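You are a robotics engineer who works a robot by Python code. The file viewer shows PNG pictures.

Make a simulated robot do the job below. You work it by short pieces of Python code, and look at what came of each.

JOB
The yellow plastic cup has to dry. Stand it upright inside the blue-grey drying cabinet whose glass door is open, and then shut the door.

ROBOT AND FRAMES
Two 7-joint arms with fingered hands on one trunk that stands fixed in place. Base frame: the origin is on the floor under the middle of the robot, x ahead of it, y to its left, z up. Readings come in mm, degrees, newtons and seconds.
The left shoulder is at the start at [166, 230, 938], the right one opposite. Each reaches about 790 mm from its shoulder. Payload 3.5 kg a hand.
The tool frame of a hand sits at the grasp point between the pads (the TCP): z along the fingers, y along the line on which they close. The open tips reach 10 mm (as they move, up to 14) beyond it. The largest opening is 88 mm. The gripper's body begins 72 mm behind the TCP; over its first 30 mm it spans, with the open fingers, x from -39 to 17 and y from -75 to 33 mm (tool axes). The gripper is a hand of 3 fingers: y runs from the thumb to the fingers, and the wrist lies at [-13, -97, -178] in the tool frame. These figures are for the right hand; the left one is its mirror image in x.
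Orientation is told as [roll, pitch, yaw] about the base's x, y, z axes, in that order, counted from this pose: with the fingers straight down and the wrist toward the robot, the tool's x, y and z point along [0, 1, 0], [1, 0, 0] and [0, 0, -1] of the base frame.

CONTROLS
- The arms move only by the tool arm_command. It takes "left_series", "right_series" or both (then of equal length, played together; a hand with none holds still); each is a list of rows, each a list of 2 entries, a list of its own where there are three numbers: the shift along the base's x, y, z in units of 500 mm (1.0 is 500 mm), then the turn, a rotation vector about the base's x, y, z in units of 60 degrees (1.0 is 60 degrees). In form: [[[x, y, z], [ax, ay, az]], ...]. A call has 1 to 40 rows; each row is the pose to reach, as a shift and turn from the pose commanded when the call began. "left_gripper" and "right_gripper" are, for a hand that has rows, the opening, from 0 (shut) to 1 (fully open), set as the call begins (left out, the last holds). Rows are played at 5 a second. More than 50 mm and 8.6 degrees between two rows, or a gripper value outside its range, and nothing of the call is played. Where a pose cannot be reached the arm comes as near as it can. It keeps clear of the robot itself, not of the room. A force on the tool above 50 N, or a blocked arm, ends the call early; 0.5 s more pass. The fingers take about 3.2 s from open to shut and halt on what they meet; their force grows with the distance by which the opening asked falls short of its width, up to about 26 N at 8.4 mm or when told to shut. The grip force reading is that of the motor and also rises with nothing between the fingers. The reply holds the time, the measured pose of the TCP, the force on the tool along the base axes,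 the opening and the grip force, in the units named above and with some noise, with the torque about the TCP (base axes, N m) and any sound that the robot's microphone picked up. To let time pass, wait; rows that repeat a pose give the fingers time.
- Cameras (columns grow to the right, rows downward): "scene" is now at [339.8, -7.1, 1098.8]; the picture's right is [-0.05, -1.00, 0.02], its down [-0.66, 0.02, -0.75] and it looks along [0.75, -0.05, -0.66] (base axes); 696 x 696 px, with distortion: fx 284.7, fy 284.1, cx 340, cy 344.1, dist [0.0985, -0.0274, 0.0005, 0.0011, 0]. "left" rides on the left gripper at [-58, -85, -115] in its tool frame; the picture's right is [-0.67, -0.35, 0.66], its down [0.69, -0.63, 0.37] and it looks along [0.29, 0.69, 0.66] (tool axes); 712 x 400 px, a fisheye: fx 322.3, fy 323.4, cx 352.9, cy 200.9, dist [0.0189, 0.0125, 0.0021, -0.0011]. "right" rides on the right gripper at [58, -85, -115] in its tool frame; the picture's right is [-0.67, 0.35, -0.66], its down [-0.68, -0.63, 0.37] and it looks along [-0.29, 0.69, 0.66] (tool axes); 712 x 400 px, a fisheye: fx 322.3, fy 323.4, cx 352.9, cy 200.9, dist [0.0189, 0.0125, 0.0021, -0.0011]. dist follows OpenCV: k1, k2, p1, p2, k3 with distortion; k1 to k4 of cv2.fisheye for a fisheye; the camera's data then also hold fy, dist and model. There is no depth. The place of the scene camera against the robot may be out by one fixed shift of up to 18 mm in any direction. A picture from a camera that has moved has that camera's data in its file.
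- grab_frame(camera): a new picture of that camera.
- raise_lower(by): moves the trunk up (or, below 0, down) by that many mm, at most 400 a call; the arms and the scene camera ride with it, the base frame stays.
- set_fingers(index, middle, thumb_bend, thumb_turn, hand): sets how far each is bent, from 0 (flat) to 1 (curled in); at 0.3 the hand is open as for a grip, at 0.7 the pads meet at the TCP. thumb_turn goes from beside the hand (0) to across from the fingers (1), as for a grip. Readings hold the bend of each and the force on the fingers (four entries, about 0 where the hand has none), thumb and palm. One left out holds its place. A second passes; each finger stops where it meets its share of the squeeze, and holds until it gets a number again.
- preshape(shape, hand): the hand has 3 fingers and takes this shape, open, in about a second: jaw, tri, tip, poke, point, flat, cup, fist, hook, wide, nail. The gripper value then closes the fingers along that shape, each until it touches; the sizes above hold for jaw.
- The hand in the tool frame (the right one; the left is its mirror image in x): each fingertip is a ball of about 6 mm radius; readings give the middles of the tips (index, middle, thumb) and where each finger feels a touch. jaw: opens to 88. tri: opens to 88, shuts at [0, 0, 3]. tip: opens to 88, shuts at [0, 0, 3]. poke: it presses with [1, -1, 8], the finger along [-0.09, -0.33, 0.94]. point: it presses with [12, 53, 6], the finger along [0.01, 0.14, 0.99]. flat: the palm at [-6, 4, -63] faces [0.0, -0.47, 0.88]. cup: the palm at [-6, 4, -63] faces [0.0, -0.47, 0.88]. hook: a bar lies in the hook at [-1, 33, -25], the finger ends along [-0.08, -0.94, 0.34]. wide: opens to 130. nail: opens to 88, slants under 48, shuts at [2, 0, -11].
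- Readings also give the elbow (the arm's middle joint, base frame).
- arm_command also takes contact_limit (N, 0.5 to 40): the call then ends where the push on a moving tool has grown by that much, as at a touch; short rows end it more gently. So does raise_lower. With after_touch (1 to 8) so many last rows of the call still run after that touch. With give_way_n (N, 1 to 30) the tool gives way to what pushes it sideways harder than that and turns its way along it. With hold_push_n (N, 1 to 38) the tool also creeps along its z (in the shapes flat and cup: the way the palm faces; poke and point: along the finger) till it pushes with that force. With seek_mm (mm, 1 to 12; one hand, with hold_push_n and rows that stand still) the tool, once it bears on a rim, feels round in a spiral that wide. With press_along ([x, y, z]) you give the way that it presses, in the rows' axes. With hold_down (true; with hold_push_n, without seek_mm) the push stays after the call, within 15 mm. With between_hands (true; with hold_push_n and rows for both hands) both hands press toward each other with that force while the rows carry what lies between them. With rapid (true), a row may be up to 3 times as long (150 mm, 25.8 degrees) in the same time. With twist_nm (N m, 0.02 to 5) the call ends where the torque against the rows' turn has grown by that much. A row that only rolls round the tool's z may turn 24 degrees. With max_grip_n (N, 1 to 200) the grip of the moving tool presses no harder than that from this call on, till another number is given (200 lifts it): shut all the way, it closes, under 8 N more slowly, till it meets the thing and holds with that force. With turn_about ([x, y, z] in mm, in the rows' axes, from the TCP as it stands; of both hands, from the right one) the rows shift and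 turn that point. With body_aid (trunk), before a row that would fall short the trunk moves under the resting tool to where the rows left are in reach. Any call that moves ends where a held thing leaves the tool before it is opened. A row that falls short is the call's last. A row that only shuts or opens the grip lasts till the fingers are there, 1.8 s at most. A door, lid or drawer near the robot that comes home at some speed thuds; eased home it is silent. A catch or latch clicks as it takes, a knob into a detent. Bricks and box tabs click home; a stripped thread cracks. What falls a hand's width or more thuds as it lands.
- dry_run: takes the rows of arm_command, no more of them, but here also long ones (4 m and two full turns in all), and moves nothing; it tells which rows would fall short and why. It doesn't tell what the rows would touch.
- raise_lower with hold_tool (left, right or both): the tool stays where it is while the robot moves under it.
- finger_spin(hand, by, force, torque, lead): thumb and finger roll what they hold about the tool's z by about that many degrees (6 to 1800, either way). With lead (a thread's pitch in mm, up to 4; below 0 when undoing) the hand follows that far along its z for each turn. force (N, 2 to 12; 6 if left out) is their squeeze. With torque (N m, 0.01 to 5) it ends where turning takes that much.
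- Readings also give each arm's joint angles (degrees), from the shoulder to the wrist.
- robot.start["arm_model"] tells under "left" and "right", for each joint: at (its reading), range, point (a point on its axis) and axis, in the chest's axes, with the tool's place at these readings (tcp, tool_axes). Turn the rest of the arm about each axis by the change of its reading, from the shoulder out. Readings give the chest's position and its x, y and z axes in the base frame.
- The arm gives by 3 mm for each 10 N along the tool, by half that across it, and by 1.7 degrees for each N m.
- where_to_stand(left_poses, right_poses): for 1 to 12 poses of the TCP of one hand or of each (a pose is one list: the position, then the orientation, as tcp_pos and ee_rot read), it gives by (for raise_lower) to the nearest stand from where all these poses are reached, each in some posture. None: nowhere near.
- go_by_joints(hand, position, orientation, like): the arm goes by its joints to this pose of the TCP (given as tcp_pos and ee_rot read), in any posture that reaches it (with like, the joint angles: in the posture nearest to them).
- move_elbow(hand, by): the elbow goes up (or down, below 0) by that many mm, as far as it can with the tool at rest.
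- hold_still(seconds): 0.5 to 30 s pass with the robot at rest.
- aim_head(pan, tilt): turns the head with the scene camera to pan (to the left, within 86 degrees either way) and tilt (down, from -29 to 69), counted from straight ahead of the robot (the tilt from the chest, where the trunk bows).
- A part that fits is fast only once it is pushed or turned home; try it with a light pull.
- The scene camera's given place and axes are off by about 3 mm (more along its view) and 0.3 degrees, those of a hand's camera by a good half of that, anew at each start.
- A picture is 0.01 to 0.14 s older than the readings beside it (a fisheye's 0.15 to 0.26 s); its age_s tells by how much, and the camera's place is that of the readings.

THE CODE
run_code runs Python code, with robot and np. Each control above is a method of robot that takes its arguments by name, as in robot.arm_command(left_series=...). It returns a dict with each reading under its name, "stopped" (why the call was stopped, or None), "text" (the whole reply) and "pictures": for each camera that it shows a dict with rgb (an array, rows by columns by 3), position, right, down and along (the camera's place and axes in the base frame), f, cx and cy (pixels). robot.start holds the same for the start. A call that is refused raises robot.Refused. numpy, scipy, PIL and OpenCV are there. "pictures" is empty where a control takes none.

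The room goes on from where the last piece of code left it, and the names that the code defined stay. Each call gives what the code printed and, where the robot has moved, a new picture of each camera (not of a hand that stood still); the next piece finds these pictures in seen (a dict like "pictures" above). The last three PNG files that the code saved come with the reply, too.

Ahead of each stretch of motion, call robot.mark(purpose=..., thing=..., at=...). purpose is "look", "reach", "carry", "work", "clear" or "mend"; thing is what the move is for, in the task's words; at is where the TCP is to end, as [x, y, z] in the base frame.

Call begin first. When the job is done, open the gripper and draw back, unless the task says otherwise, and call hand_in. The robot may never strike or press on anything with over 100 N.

Request:
begin()

```text
The code runs in /workdir/runs/start0.
clock: 0.0
left_tcp_pos: [570.4, 104.7, 1055.3]
left_ee_rot: [0.0, 0.2, 0.0]
left_contact_force: [-0.5, 0.4, -0.4]
left_moment: [0.0, 0.0, -0.02]
left_gripper_width: 87.6
left_finger_force: 0.0
left_shape: jaw
left_bend: [0.3, 0.3, 0.3, 0.97]
left_finger forces: [0.1, 0.0, 0.0, 0.1, 0.0, 0.0]
left_fingertips: [[-4.5, 49.1, 2.2], [9.4, 49.6, 3.2], [-0.3, -50.0, 1.0]]
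left_joint angles: [144.7, 62.4, -66.3, 95.0, 134.5, -126.8, 109.3]
left_elbow: [386.0, 358.2, 1100.8]
right_tcp_pos: [461.2, -357.1, 1075.4]
right_ee_rot: [0.0, 0.1, 0.1]
right_contact_force: [0.2, -0.1, -0.3]
right_moment: [0.02, -0.01, 0.01]
right_gripper_width: 87.6
right_finger_force: 0.1
right_shape: jaw
right_bend: [0.3, 0.3, 0.3, 0.97]
right_finger forces: [0.0, 0.0, 0.0, 0.0, 0.0, 0.0]
right_fingertips: [[4.9, 48.8, 1.0], [-8.8, 49.3, 2.2], [0.8, -50.5, 0.6]]
right_joint angles: [62.9, 139.3, -3.2, 100.8, 157.2, -94.6, 50.0]
right_elbow: [118.8, -450.5, 1123.6]
trunk travel left (down, up): [-35.0, 420.0]
chest position: [108.4, -1.2, 927.9]
chest axes: [[0.8942, 0.0003, -0.4477], [0.0, 1.0, 0.0007], [0.4477, -0.0007, 0.8942]]
head pan, tilt: [-3.3, 15.1]
at 0 s; pictures: scene, right, left
```

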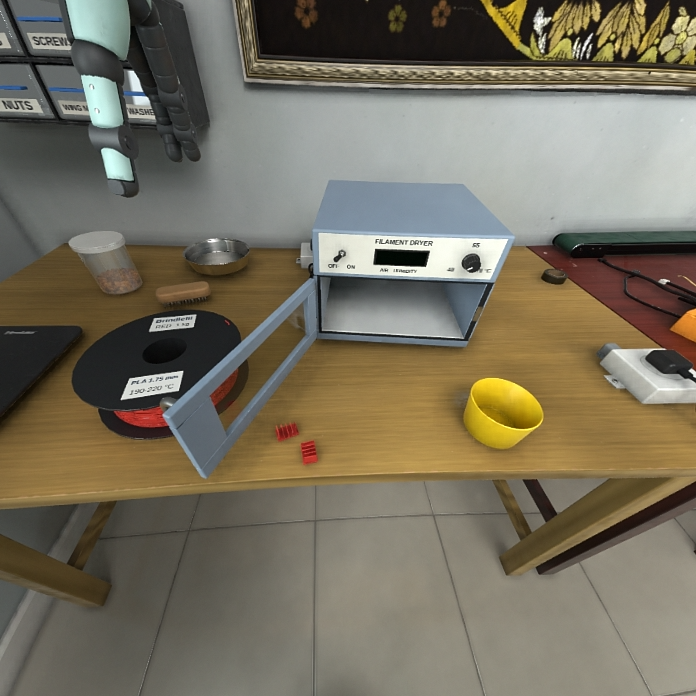

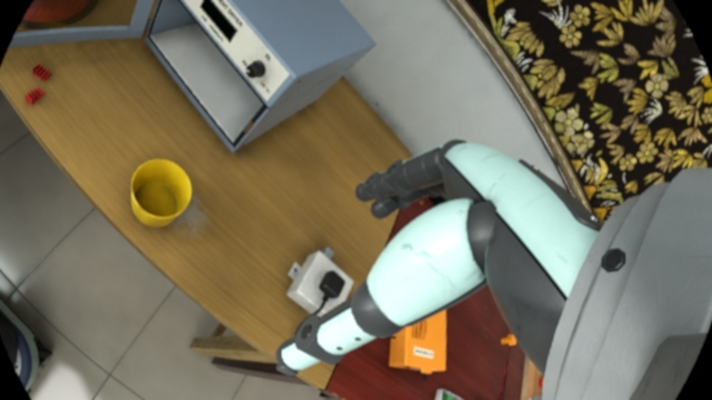

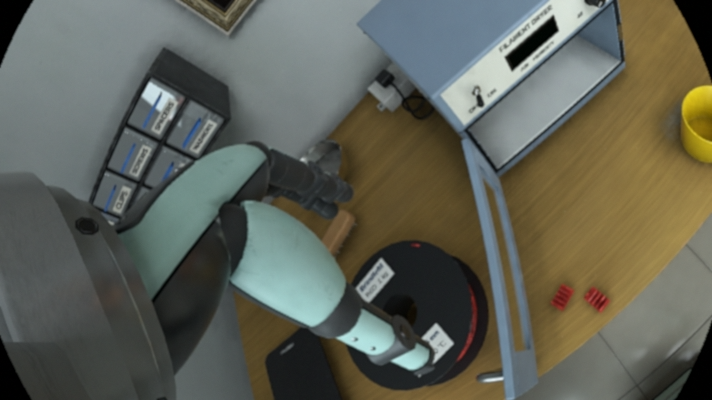

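```python
import cv2, json
from PIL import Image
S=robot.start
print(S.keys())
for k,p in S['pictures'].items():
    print(k,{a:(b if a!='rgb' else b.shape) for a,b in p.items()})
print(S['arm_model'])
for k,p in S['pictures'].items():
    Image.fromarray(p['rgb']).resize((p['rgb'].shape[1]*2,p['rgb'].shape[0]*2),Image.LANCZOS).save(f'{k}0.png')
```

```text
dict_keys(['stopped', 'text', 'clock', 'left_tcp_pos', 'left_ee_rot', 'left_contact_force', 'left_moment', 'left_gripper_width', 'left_finger_force', 'left_shape', 'left_bend', 'left_finger forces', 'left_fingertips', 'left_joint angles', 'left_elbow', 'right_tcp_pos', 'right_ee_rot', 'right_contact_force', 'right_moment', 'right_gripper_width', 'right_finger_force', 'right_shape', 'right_bend', 'right_finger forces', 'right_fingertips', 'right_joint angles', 'right_elbow', 'trunk travel left (down, up)', 'chest position', 'chest axes', 'head pan, tilt', 'pictures', 'arm_model'])
scene {'position': array([ 339.8,   -7.1, 1098.8]), 'right': array([-0.0508, -0.9984,  0.0247]), 'down': array([-0.6647,  0.0154, -0.7469]), 'along': array([ 0.7454, -0.0544, -0.6644]), 'f': 284.7, 'cx': 340.0, 'cy': 344.1, 'fy': 284.1, 'dist': array([ 0.0985, -0.0274,  0.0005,  0.0011,  0.    ]), 'model': 'radial', 'age_s': 0.124, 'rgb': (696, 696, 3)}
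right {'position': array([ 377.1, -299.7, 1192.3]), 'right': array([ 0.3498, -0.6709,  0.6539]), 'down': array([-0.6296, -0.6851, -0.3661]), 'along': array([ 0.6937, -0.2837, -0.662 ]), 'f': 322.3, 'cx': 352.9, 'cy': 200.9, 'fy': 323.4, 'dist': array([ 0.0189,  0.0125,  0.0021, -0.0011]), 'model': 'fisheye', 'age_s': 0.216, 'rgb': (400, 712, 3)}
left {'position': array([ 486.2,   47.4, 1171.2]), 'right': array([-0.3486, -0.6702, -0.6553]), 'down': array([-0.6307,  0.6849, -0.3649]), 'along': array([ 0.6933,  0.2861, -0.6614]), 'f': 322.3, 'cx': 352.9, 'cy': 200.9, 'fy': 323.4, 'dist': array([ 0.0189,  0.0125,  0.0021, -0.0011]), 'model': 'fisheye', 'age_s': 0.211, 'rgb': (400, 712, 3)}
{'left': {'at': [144.74, 62.37, -66.3, 95.02, 134.5, -126.84, 109.35], 'range': [[-66.0, 170.0], [-23.0, 147.0], [-147.0, 147.0], [2.0, 144.0], [-164.0, 164.0], [-164.0, 164.0], [-172.0, 172.0]], 'point': [[35.4, 173.7, -0.4], [46.8, 230.4, 34.2], [83.2, 276.3, 103.0], [169.5, 359.1, 278.9], [182.0, 290.8, 345.1], [183.6, 119.2, 436.5], [233.0, 119.2, 412.2]], 'axis': [[0.0011, -0.9555, -0.2949], [-0.8192, -0.1699, 0.5477], [-0.4035, -0.508, -0.761], [0.9139, -0.1838, -0.3618], [-0.0084, 0.8828, -0.4697], [-0.8095, 0.2861, -0.5127], [-0.8973, 0.0004, 0.4414]], 'slides': [False, False, False, False, False, False, False], 'tcp': [350.3, 106.4, 321.4], 'tool_axes': [[-0.0002, 1.0, -0.0013], [0.8926, 0.0008, 0.451], [0.451, -0.0011, -0.8925]]}, 'right': {'at': [62.9, 139.31, -3.21, 100.8, 157.17, -94.6, 50.04], 'range': [[-66.0, 170.0], [-23.0, 147.0], [-147.0, 147.0], [2.0, 144.0], [-164.0, 164.0], [-164.0, 164.0], [-172.0, 172.0]], 'point': [[35.3, -172.3, -0.1], [52.9, -236.5, 10.3], [10.0, -303.1, 53.7], [-76.1, -451.9, 179.1], [-34.5, -438.4, 264.5], [77.0, -368.0, 407.3], [126.4, -368.0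, 383.0]], 'axis': [[-0.0017, -0.9551, 0.2962], [-0.4516, -0.2635, -0.8524], [-0.4758, -0.7371, 0.4799], [-0.7283, 0.6361, 0.2548], [0.5735, 0.3623, 0.7347], [0.7421, -0.5553, 0.3753], [0.8972, -0.0002, -0.4417]], 'slides': [False, False, False, False, False, False, False], 'tcp': [243.7, -355.4, 292.2], 'tool_axes': [[-0.0004, 1.0, -0.0013], [0.8927, 0.0009, 0.4507], [0.4507, -0.001, -0.8927]]}}
at 0 s; pictures: scene0.png, right0.png, left0.png
```

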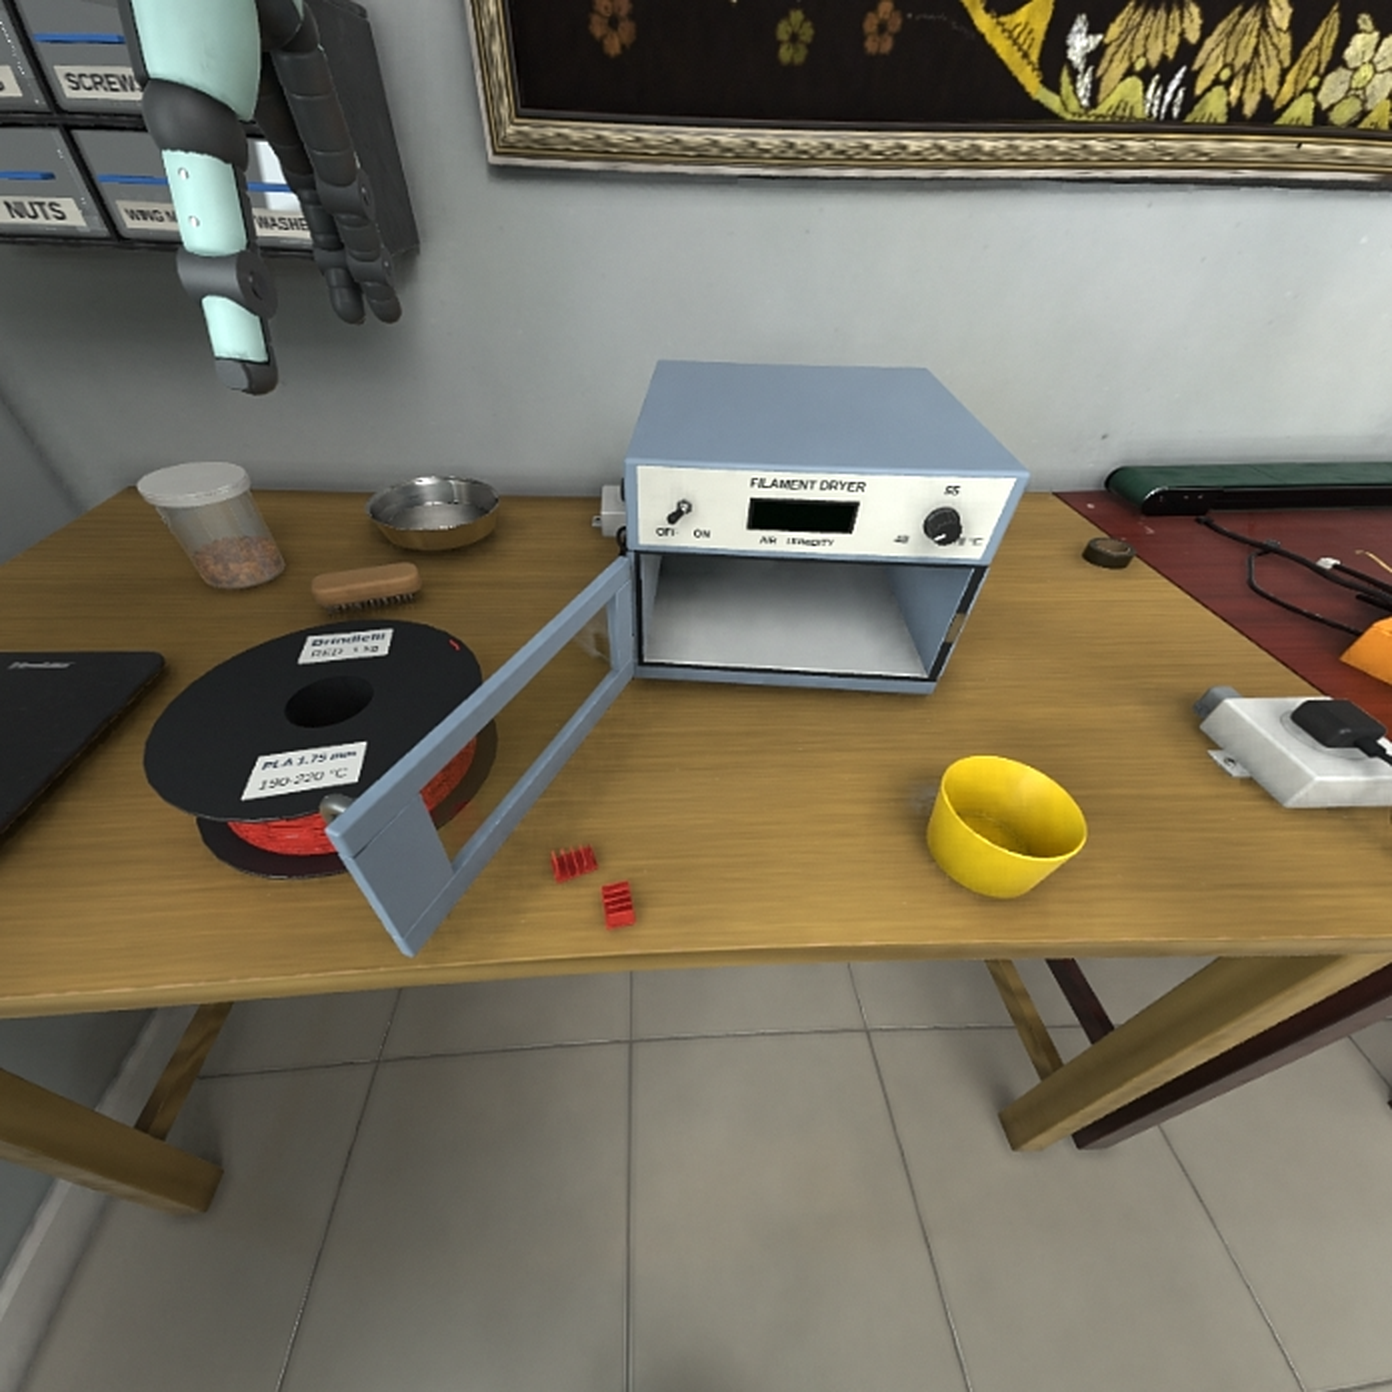

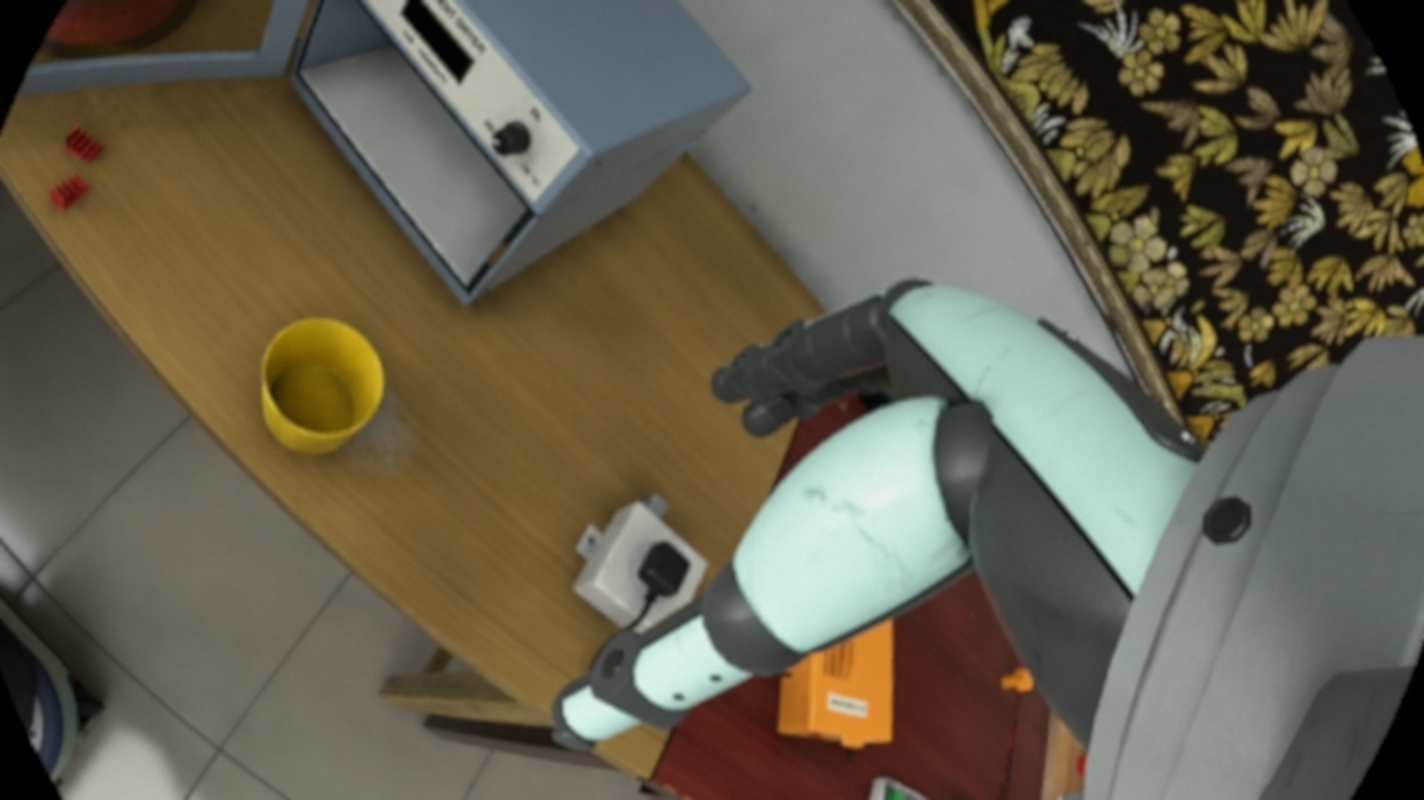

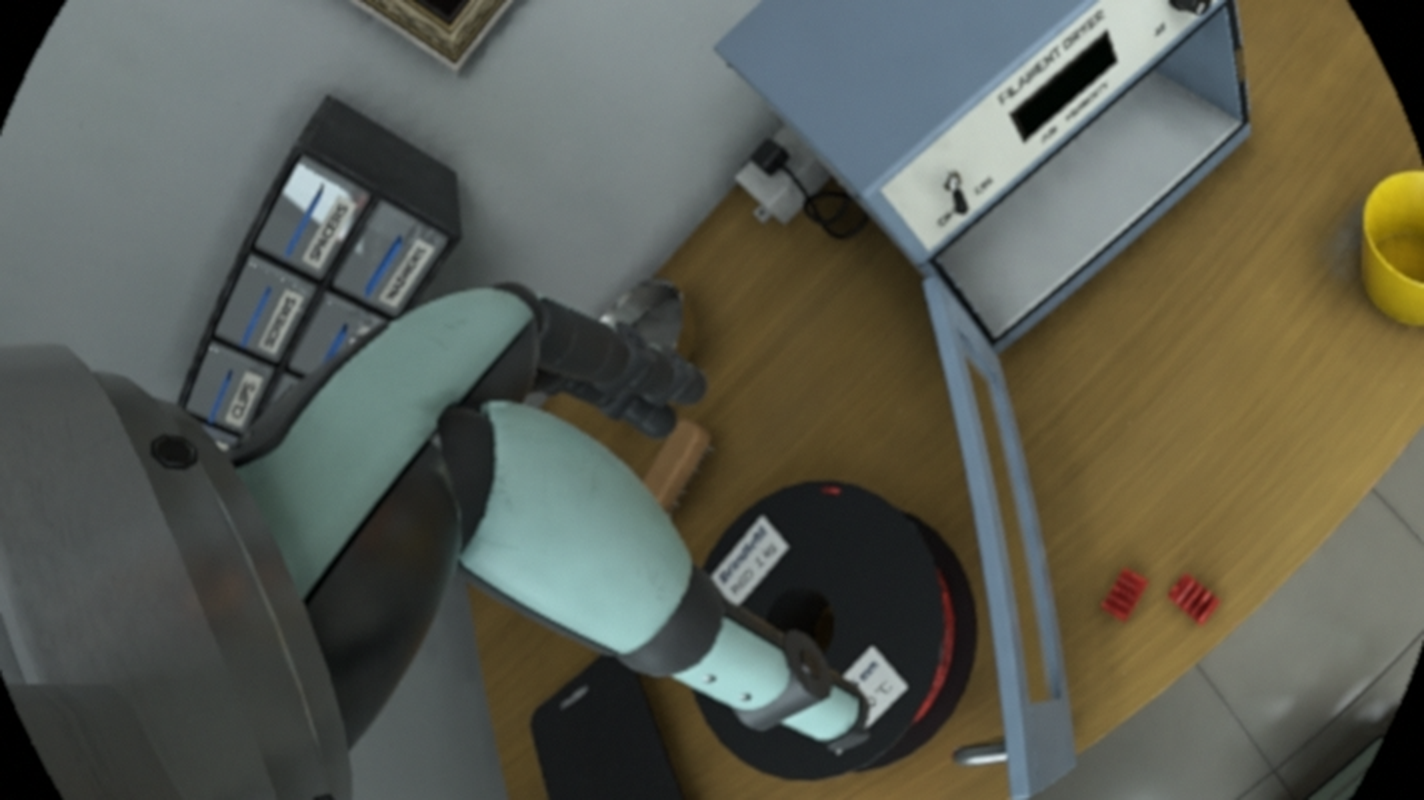

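```python
from scipy.spatial.transform import Rotation as Rot
from scipy.optimize import least_squares
np.set_printoptions(precision=1,suppress=True)
def KK(p): return np.array([[p['f'],0,p['cx']],[0,p['fy'],p['cy']],[0,0,1]])
def RR(p): return np.array([p['right'],p['down'],p['along']]).T
def ray(p,uv):
    uv=np.array(uv,float).reshape(-1,1,2)
    if p['model']=='fisheye':
        n=cv2.fisheye.undistortPoints(uv,KK(p),np.array(p['dist']).reshape(4,1))
    else:
        n=cv2.undistortPointsIter(uv,KK(p),np.array(p['dist']),None,None,(3,100,1e-9))
    n=n.reshape(-1,2); d=np.c_[n,np.ones(len(n))]@RR(p).T
    d/=np.linalg.norm(d,axis=1)[:,None]
    return d[0] if len(d)==1 else d
def proj(p,X):
    X=np.array(X,float).reshape(-1,3); c=(X-p['position'])@RR(p)
    if p['model']=='fisheye':
        r=np.hypot(c[:,0],c[:,1]); th=np.arctan2(r,c[:,2]); k=p['dist']
        td=th*(1+k[0]*th**2+k[1]*th**4+k[2]*th**6+k[3]*th**8)
        uv=np.c_[p['f']*td*c[:,0]/r+p['cx'],p['fy']*td*c[:,1]/r+p['cy']]
    else:
        uv=cv2.projectPoints(c,np.zeros(3),np.zeros(3),KK(p),np.array(p['dist']))[0].reshape(-1,2)
    return uv[0] if len(uv)==1 else uv
def tri(obs):
    A=np.zeros((3,3));b=np.zeros(3)
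    for p,uv in obs:
        d=ray(p,uv);M=np.eye(3)-np.outer(d,d);A+=M;b+=M@p['position']
    X=np.linalg.solve(A,b)
    return X,[round(float(np.linalg.norm(np.cross(X-p['position'],ray(p,uv)))),1) for p,uv in obs]
def onz(p,uv,z):
    d=ray(p,uv); return p['position']+d*(z-p['position'][2])/d[2]
def crop(p,box,s,name,pts=None,gamma=1.0):
    x0,y0,x1,y1=box
    im=p['rgb'][y0:y1,x0:x1]
    if gamma!=1: im=(255*(im/255.)**gamma).astype(np.uint8)
    im=cv2.resize(im,None,fx=s,fy=s,interpolation=cv2.INTER_CUBIC).copy()
    st=10 if s>=6 else 20
    for x in range((x0//st+1)*st,x1,st):
        X=int((x-x0+.5)*s); cv2.line(im,(X,0),(X,8),(255,0,255),1); cv2.putText(im,str(x),(X-12,20),0,.4,(255,0,255),1)
    for y in range((y0//st+1)*st,y1,st):
        Y=int((y-y0+.5)*s); cv2.line(im,(0,Y),(8,Y),(255,0,255),1); cv2.putText(im,str(y),(10,Y+4),0,.4,(255,0,255),1)
    if pts is not None:
        for u,v in np.array(pts).reshape(-1,2):
            cv2.circle(im,(int((u-x0+.5)*s),int((v-y0+.5)*s)),2,(255,0,0),-1)
    Image.fromarray(im).save(name)
P0=S['pictures']; sc,rc,lc=P0['scene'],P0['right'],P0['left']
crop(sc,(290,170,530,360),6,'a.png')
crop(rc,(110,0,390,240),5,'b.png')
crop(lc,(400,0,712,200),5,'c.png')
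```

```text
at 0 s; pictures: a.png, b.png, c.png
```

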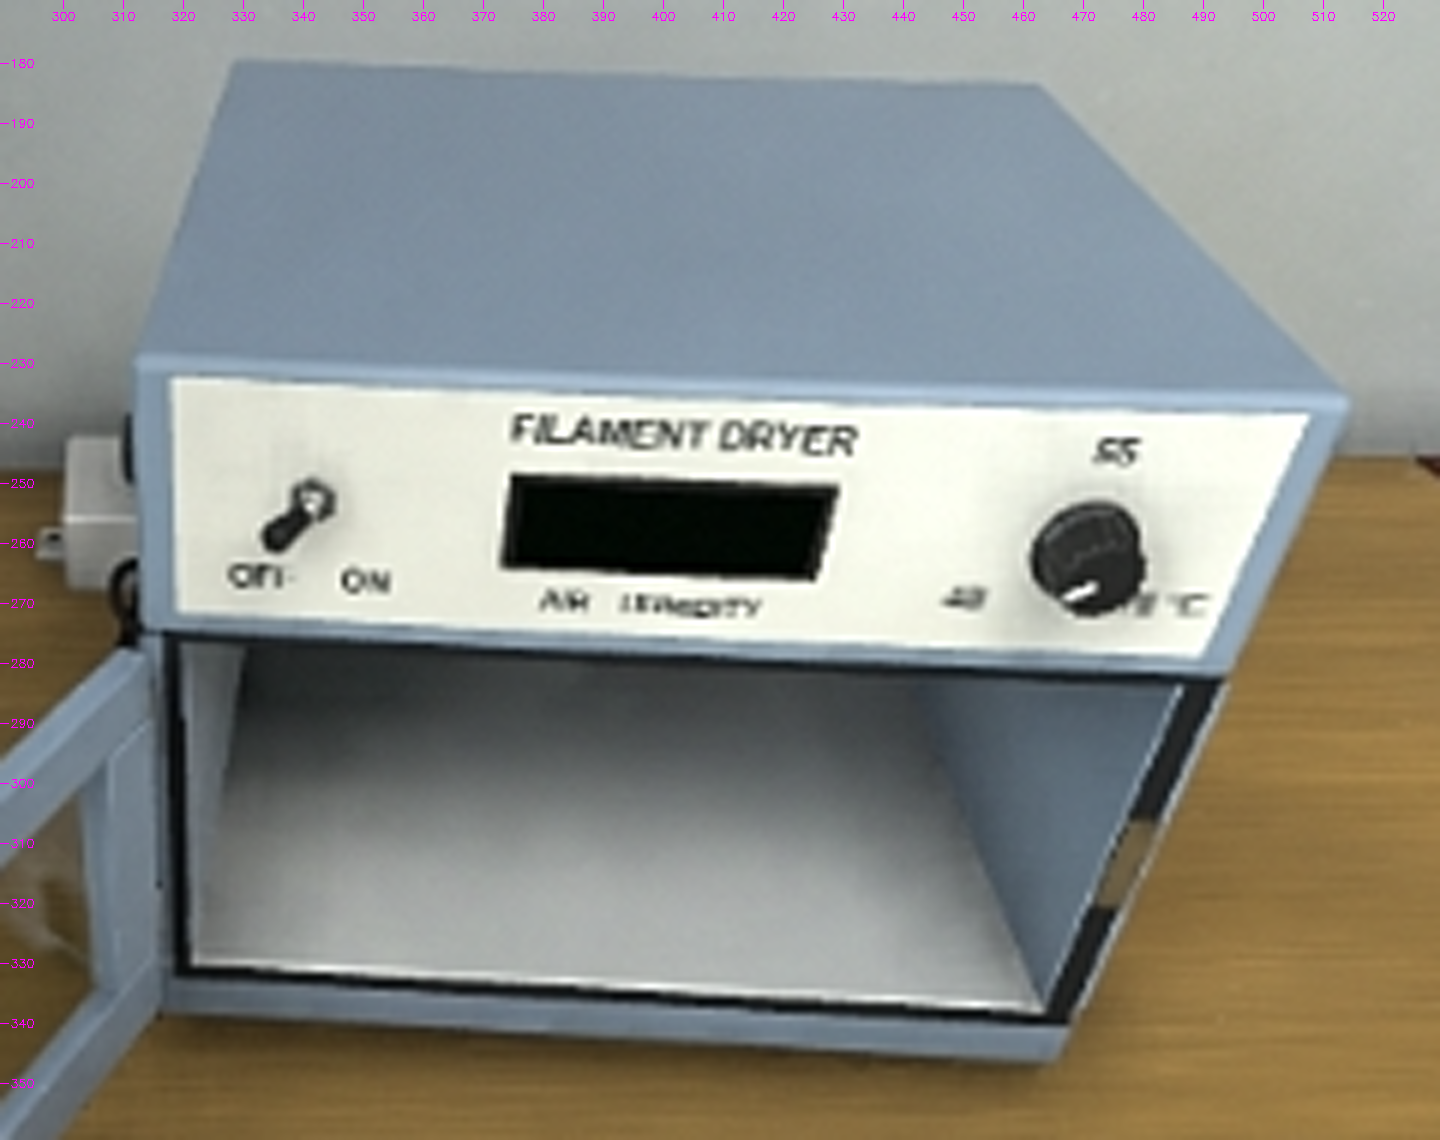

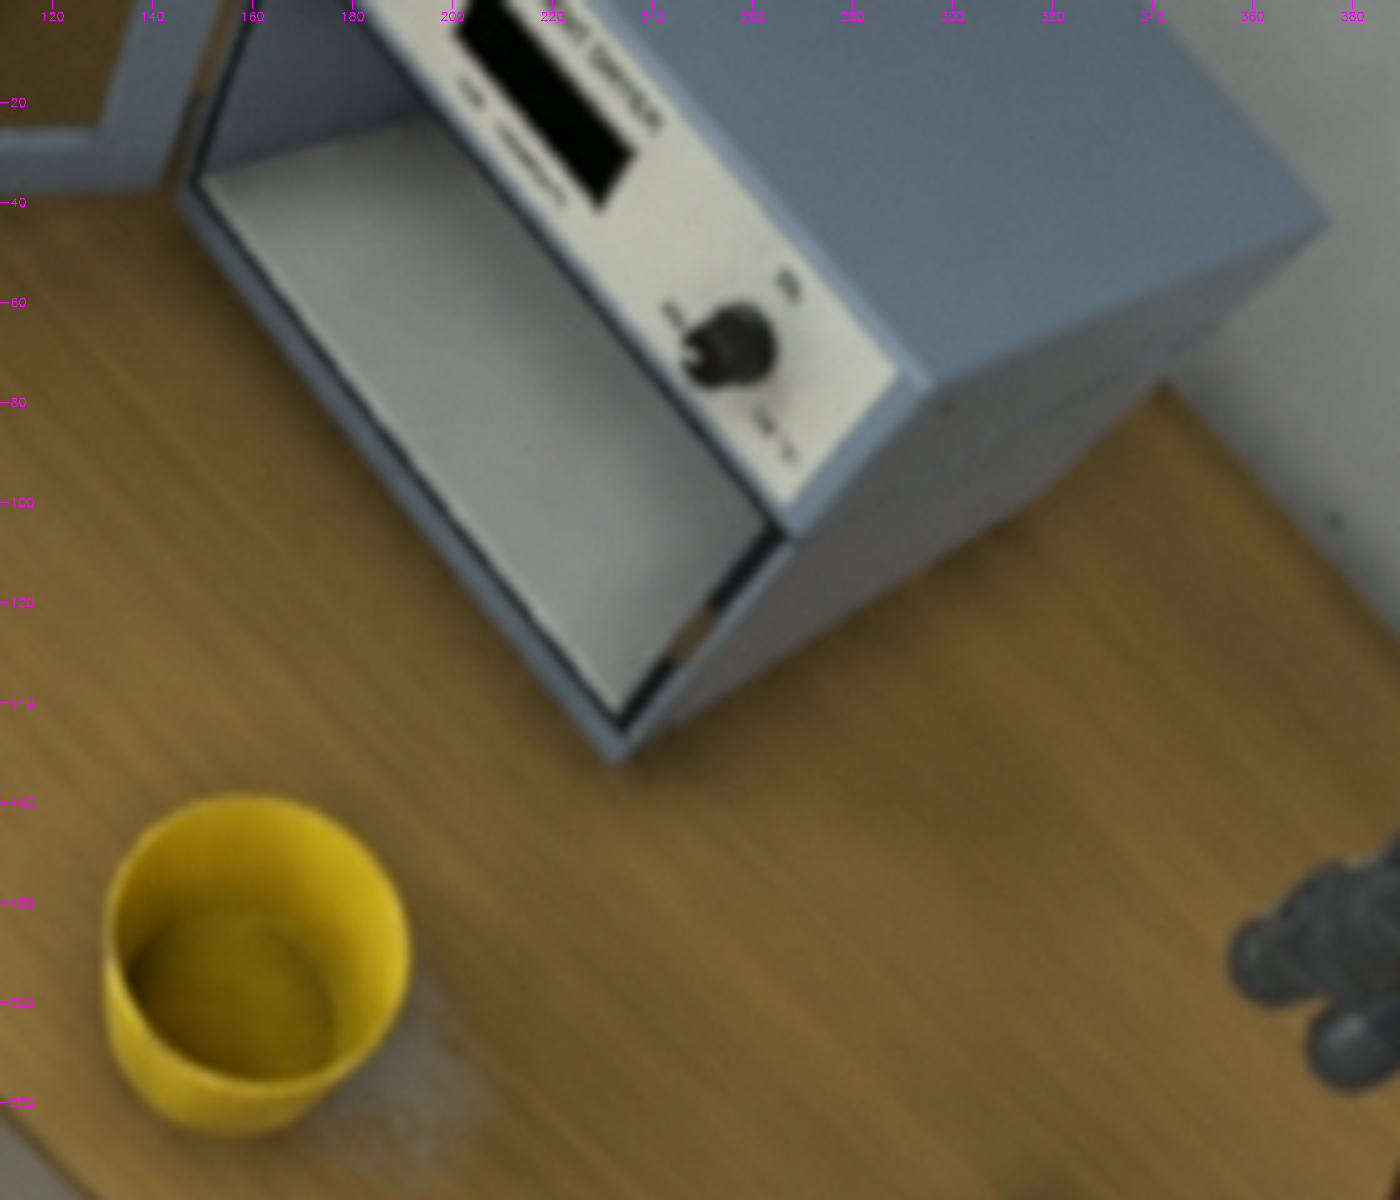

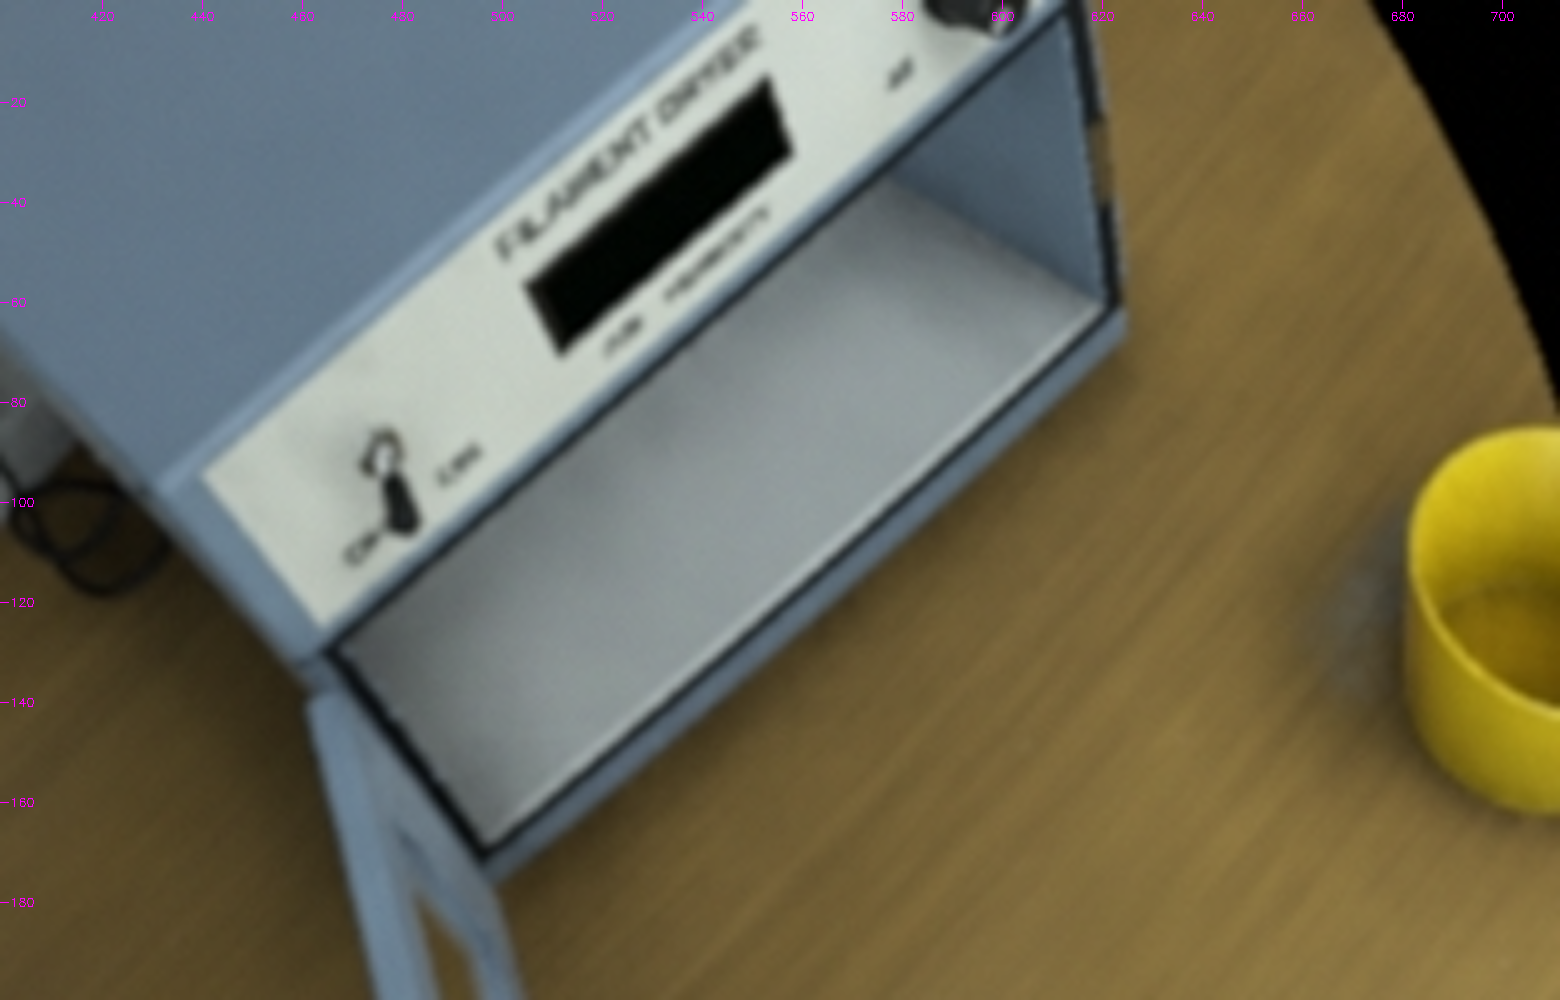

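```python
def A(X,Y): return (290+X/6-.5,170+Y/6-.5)
def B(X,Y): return (110+X/5-.5,Y/5-.5)
def C(X,Y): return (400+X/5-.5,Y/5-.5)
def H(X,Y): return (X/2-.5,Y/2-.5)
pts={
'floorFR':dict(s=A(1044,1011),r=B(620,718),l=C(1101,303)),
'floorFL':dict(s=A(191,962),r=B(203,179),l=C(486,845)),
'dispBR':dict(s=A(817,581),r=B(599,211),l=C(795,154)),
'dispTR':dict(s=A(839,485),r=B(637,153),l=C(770,74)),
'dispBL':dict(s=A(500,568),r=B(452,33),l=C(560,358)),
'dispTL':dict(s=A(511,474),l=C(523,286)),
'panTR':dict(s=A(1310,415),r=B(897,372)),
'panBR':dict(s=A(1201,655),r=B(786,503)),
'panTL':dict(s=A(170,378),l=C(203,478)),
'panBL':dict(s=A(176,611),l=C(323,626)),
'botFR':dict(s=A(1057,1061),r=B(615,767),l=C(1127,338)),
'topFR':dict(s=A(1349,398),r=B(932,388)),
'topBR':dict(s=A(1040,85),r=B(1331,217)),
'topBL':dict(s=A(234,60),l=H(715,48)),
'topFL':dict(s=A(136,358),l=C(160,490)),
'red1':dict(s=H(574,862),r=H(84,145),l=H(1125,595)),
'red2':dict(s=H(618,904),r=H(69,192),l=H(1194,599)),
}
cams=dict(s=sc,r=rc,l=lc)
for k,o in pts.items():
    X,e=tri([(cams[c],uv) for c,uv in o.items()])
    s=''
    if 'r' in o and 'l' in o: s=tri([(cams[c],o[c]) for c in 'rl'])
    print(k,X,e,s)
def adj(p,v):
    q=dict(p); R=Rot.from_rotvec(np.radians(v[3:6])).as_matrix()
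    q['position']=p['position']+v[:3]
    for a in('right','down','along'): q[a]=R@p[a]
    return q
names=list(pts)
X0=np.array([tri([(cams[c],uv) for c,uv in pts[k].items()])[0] for k in names])
def res(v):
    cs={c:adj(cams[c],v[6*i:6*i+6]) for i,c in enumerate('srl')}
    X=v[18:].reshape(-1,3); r=[]
    for k,x in zip(names,X):
        for c,uv in pts[k].items(): r+=list((proj(cs[c],x)-uv)/0.5)
    r+=list(v[0:3]/10)+list(v[3:6]/.3)+list(v[6:9]/2)+list(v[9:12]/.2)+list(v[12:15]/2)+list(v[15:18]/.2)
    return np.array(r)
o=least_squares(res,np.r_[np.zeros(18),X0.ravel()])
print(np.round(o.x[:18].reshape(3,6),2).tolist(),o.cost)
W=dict(zip(names,o.x[18:].reshape(-1,3)))
for k in W: print(k,W[k])
sadj=o.x[:6]; 
sc2,rc2,lc2=[adj(cams[c],o.x[6*i:6*i+6]) for i,c in enumerate('srl')]
crop(sc,(445,365,560,460),10,'a.png')
crop(sc,(140,265,340,490),6,'b.png')
crop(lc,(440,120,640,400),5,'c.png')
```

```text
floorFR [ 707.6 -246.7  779.2] [1.2, 1.3, 0.5] (array([ 707.9, -247. ,  777.8]), [0.7, 0.7])
floorFL [734.1   0.5 781.8] [2.4, 0.5, 2.2] (array([735.5,   2.3, 780. ]), [0.6, 0.6])
dispBR [ 714.6 -151.3  911.4] [1.6, 0.7, 1.2] (array([ 715.3, -150.4,  911. ]), [0.4, 0.4])
dispTR [ 714.8 -151.5  934.2] [1.0, 0.4, 0.8] (array([ 715.3, -151. ,  933.9]), [0.3, 0.3])
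dispBL [723.9 -76.9 910.9] [1.9, 0.9, 1.5] (array([724.7, -75.8, 910.5]), [0.6, 0.6])
dispTL [726.9 -78.2 931.5] [1.5, 1.5] 
panTR [ 704.4 -246.1  952.3] [0.1, 0.1] 
panBR [ 705.4 -246.   895. ] [0.1, 0.1] 
panTL [736.4   1.3 949.5] [2.1, 2.1] 
panBL [735.6   1.2 892.9] [1.7, 1.7] 
botFR [ 705.6 -255.2  760.4] [2.0, 0.8, 1.9] (array([ 706.4, -255.5,  757.6]), [0.6, 0.6])
topFR [ 707.4 -254.9  954.5] [0.0, 0.0] 
topBR [ 973.  -284.5  954.8] [1.0, 1.0] 
topBL [1005.9  -20.4  953.4] [0.7, 0.7] 
topFL [739.9   9.1 952.5] [2.2, 2.2] 
red1 [550.7  47.8 757.9] [3.2, 0.2, 3.0] (array([551.2,  50.6, 754.8]), [0.6, 0.6])
red2 [520.7  17.8 756.3] [3.3, 1.0, 2.9] (array([520.8,  20.4, 752.6]), [0.0, 0.0])
[[-5.68, 5.81, 2.32, 0.01, -0.06, -0.23], [0.23, -0.05, -0.38, -0.06, 0.02, 0.11], [-0.0, -0.19, 0.29, 0.03, 0.01, -0.01]] 5.409185009680267
floorFR [ 708.  -246.8  777.5]
floorFL [735.4   2.4 779.4]
dispBR [ 714.9 -150.6  910.9]
dispTR [ 714.9 -150.9  934. ]
dispBL [724.4 -75.8 910.3]
dispTL [724.1 -75.6 933.7]
panTR [ 703.8 -245.8  952.4]
panBR [ 705.4 -245.7  894.2]
panTL [732.1   3.7 952.6]
panBL [732.9   3.4 895.1]
botFR [ 705.9 -255.3  758.4]
topFR [ 706.7 -254.6  954.7]
topBR [ 970.6 -283.4  955.9]
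topBL [992.9 -18.1 958.5]
topFL [735.4  11.5 955.7]
red1 [551.   50.8 753.3]
red2 [520.7  20.4 751.5]
at 0 s; pictures: a.png, b.png, c.png
```

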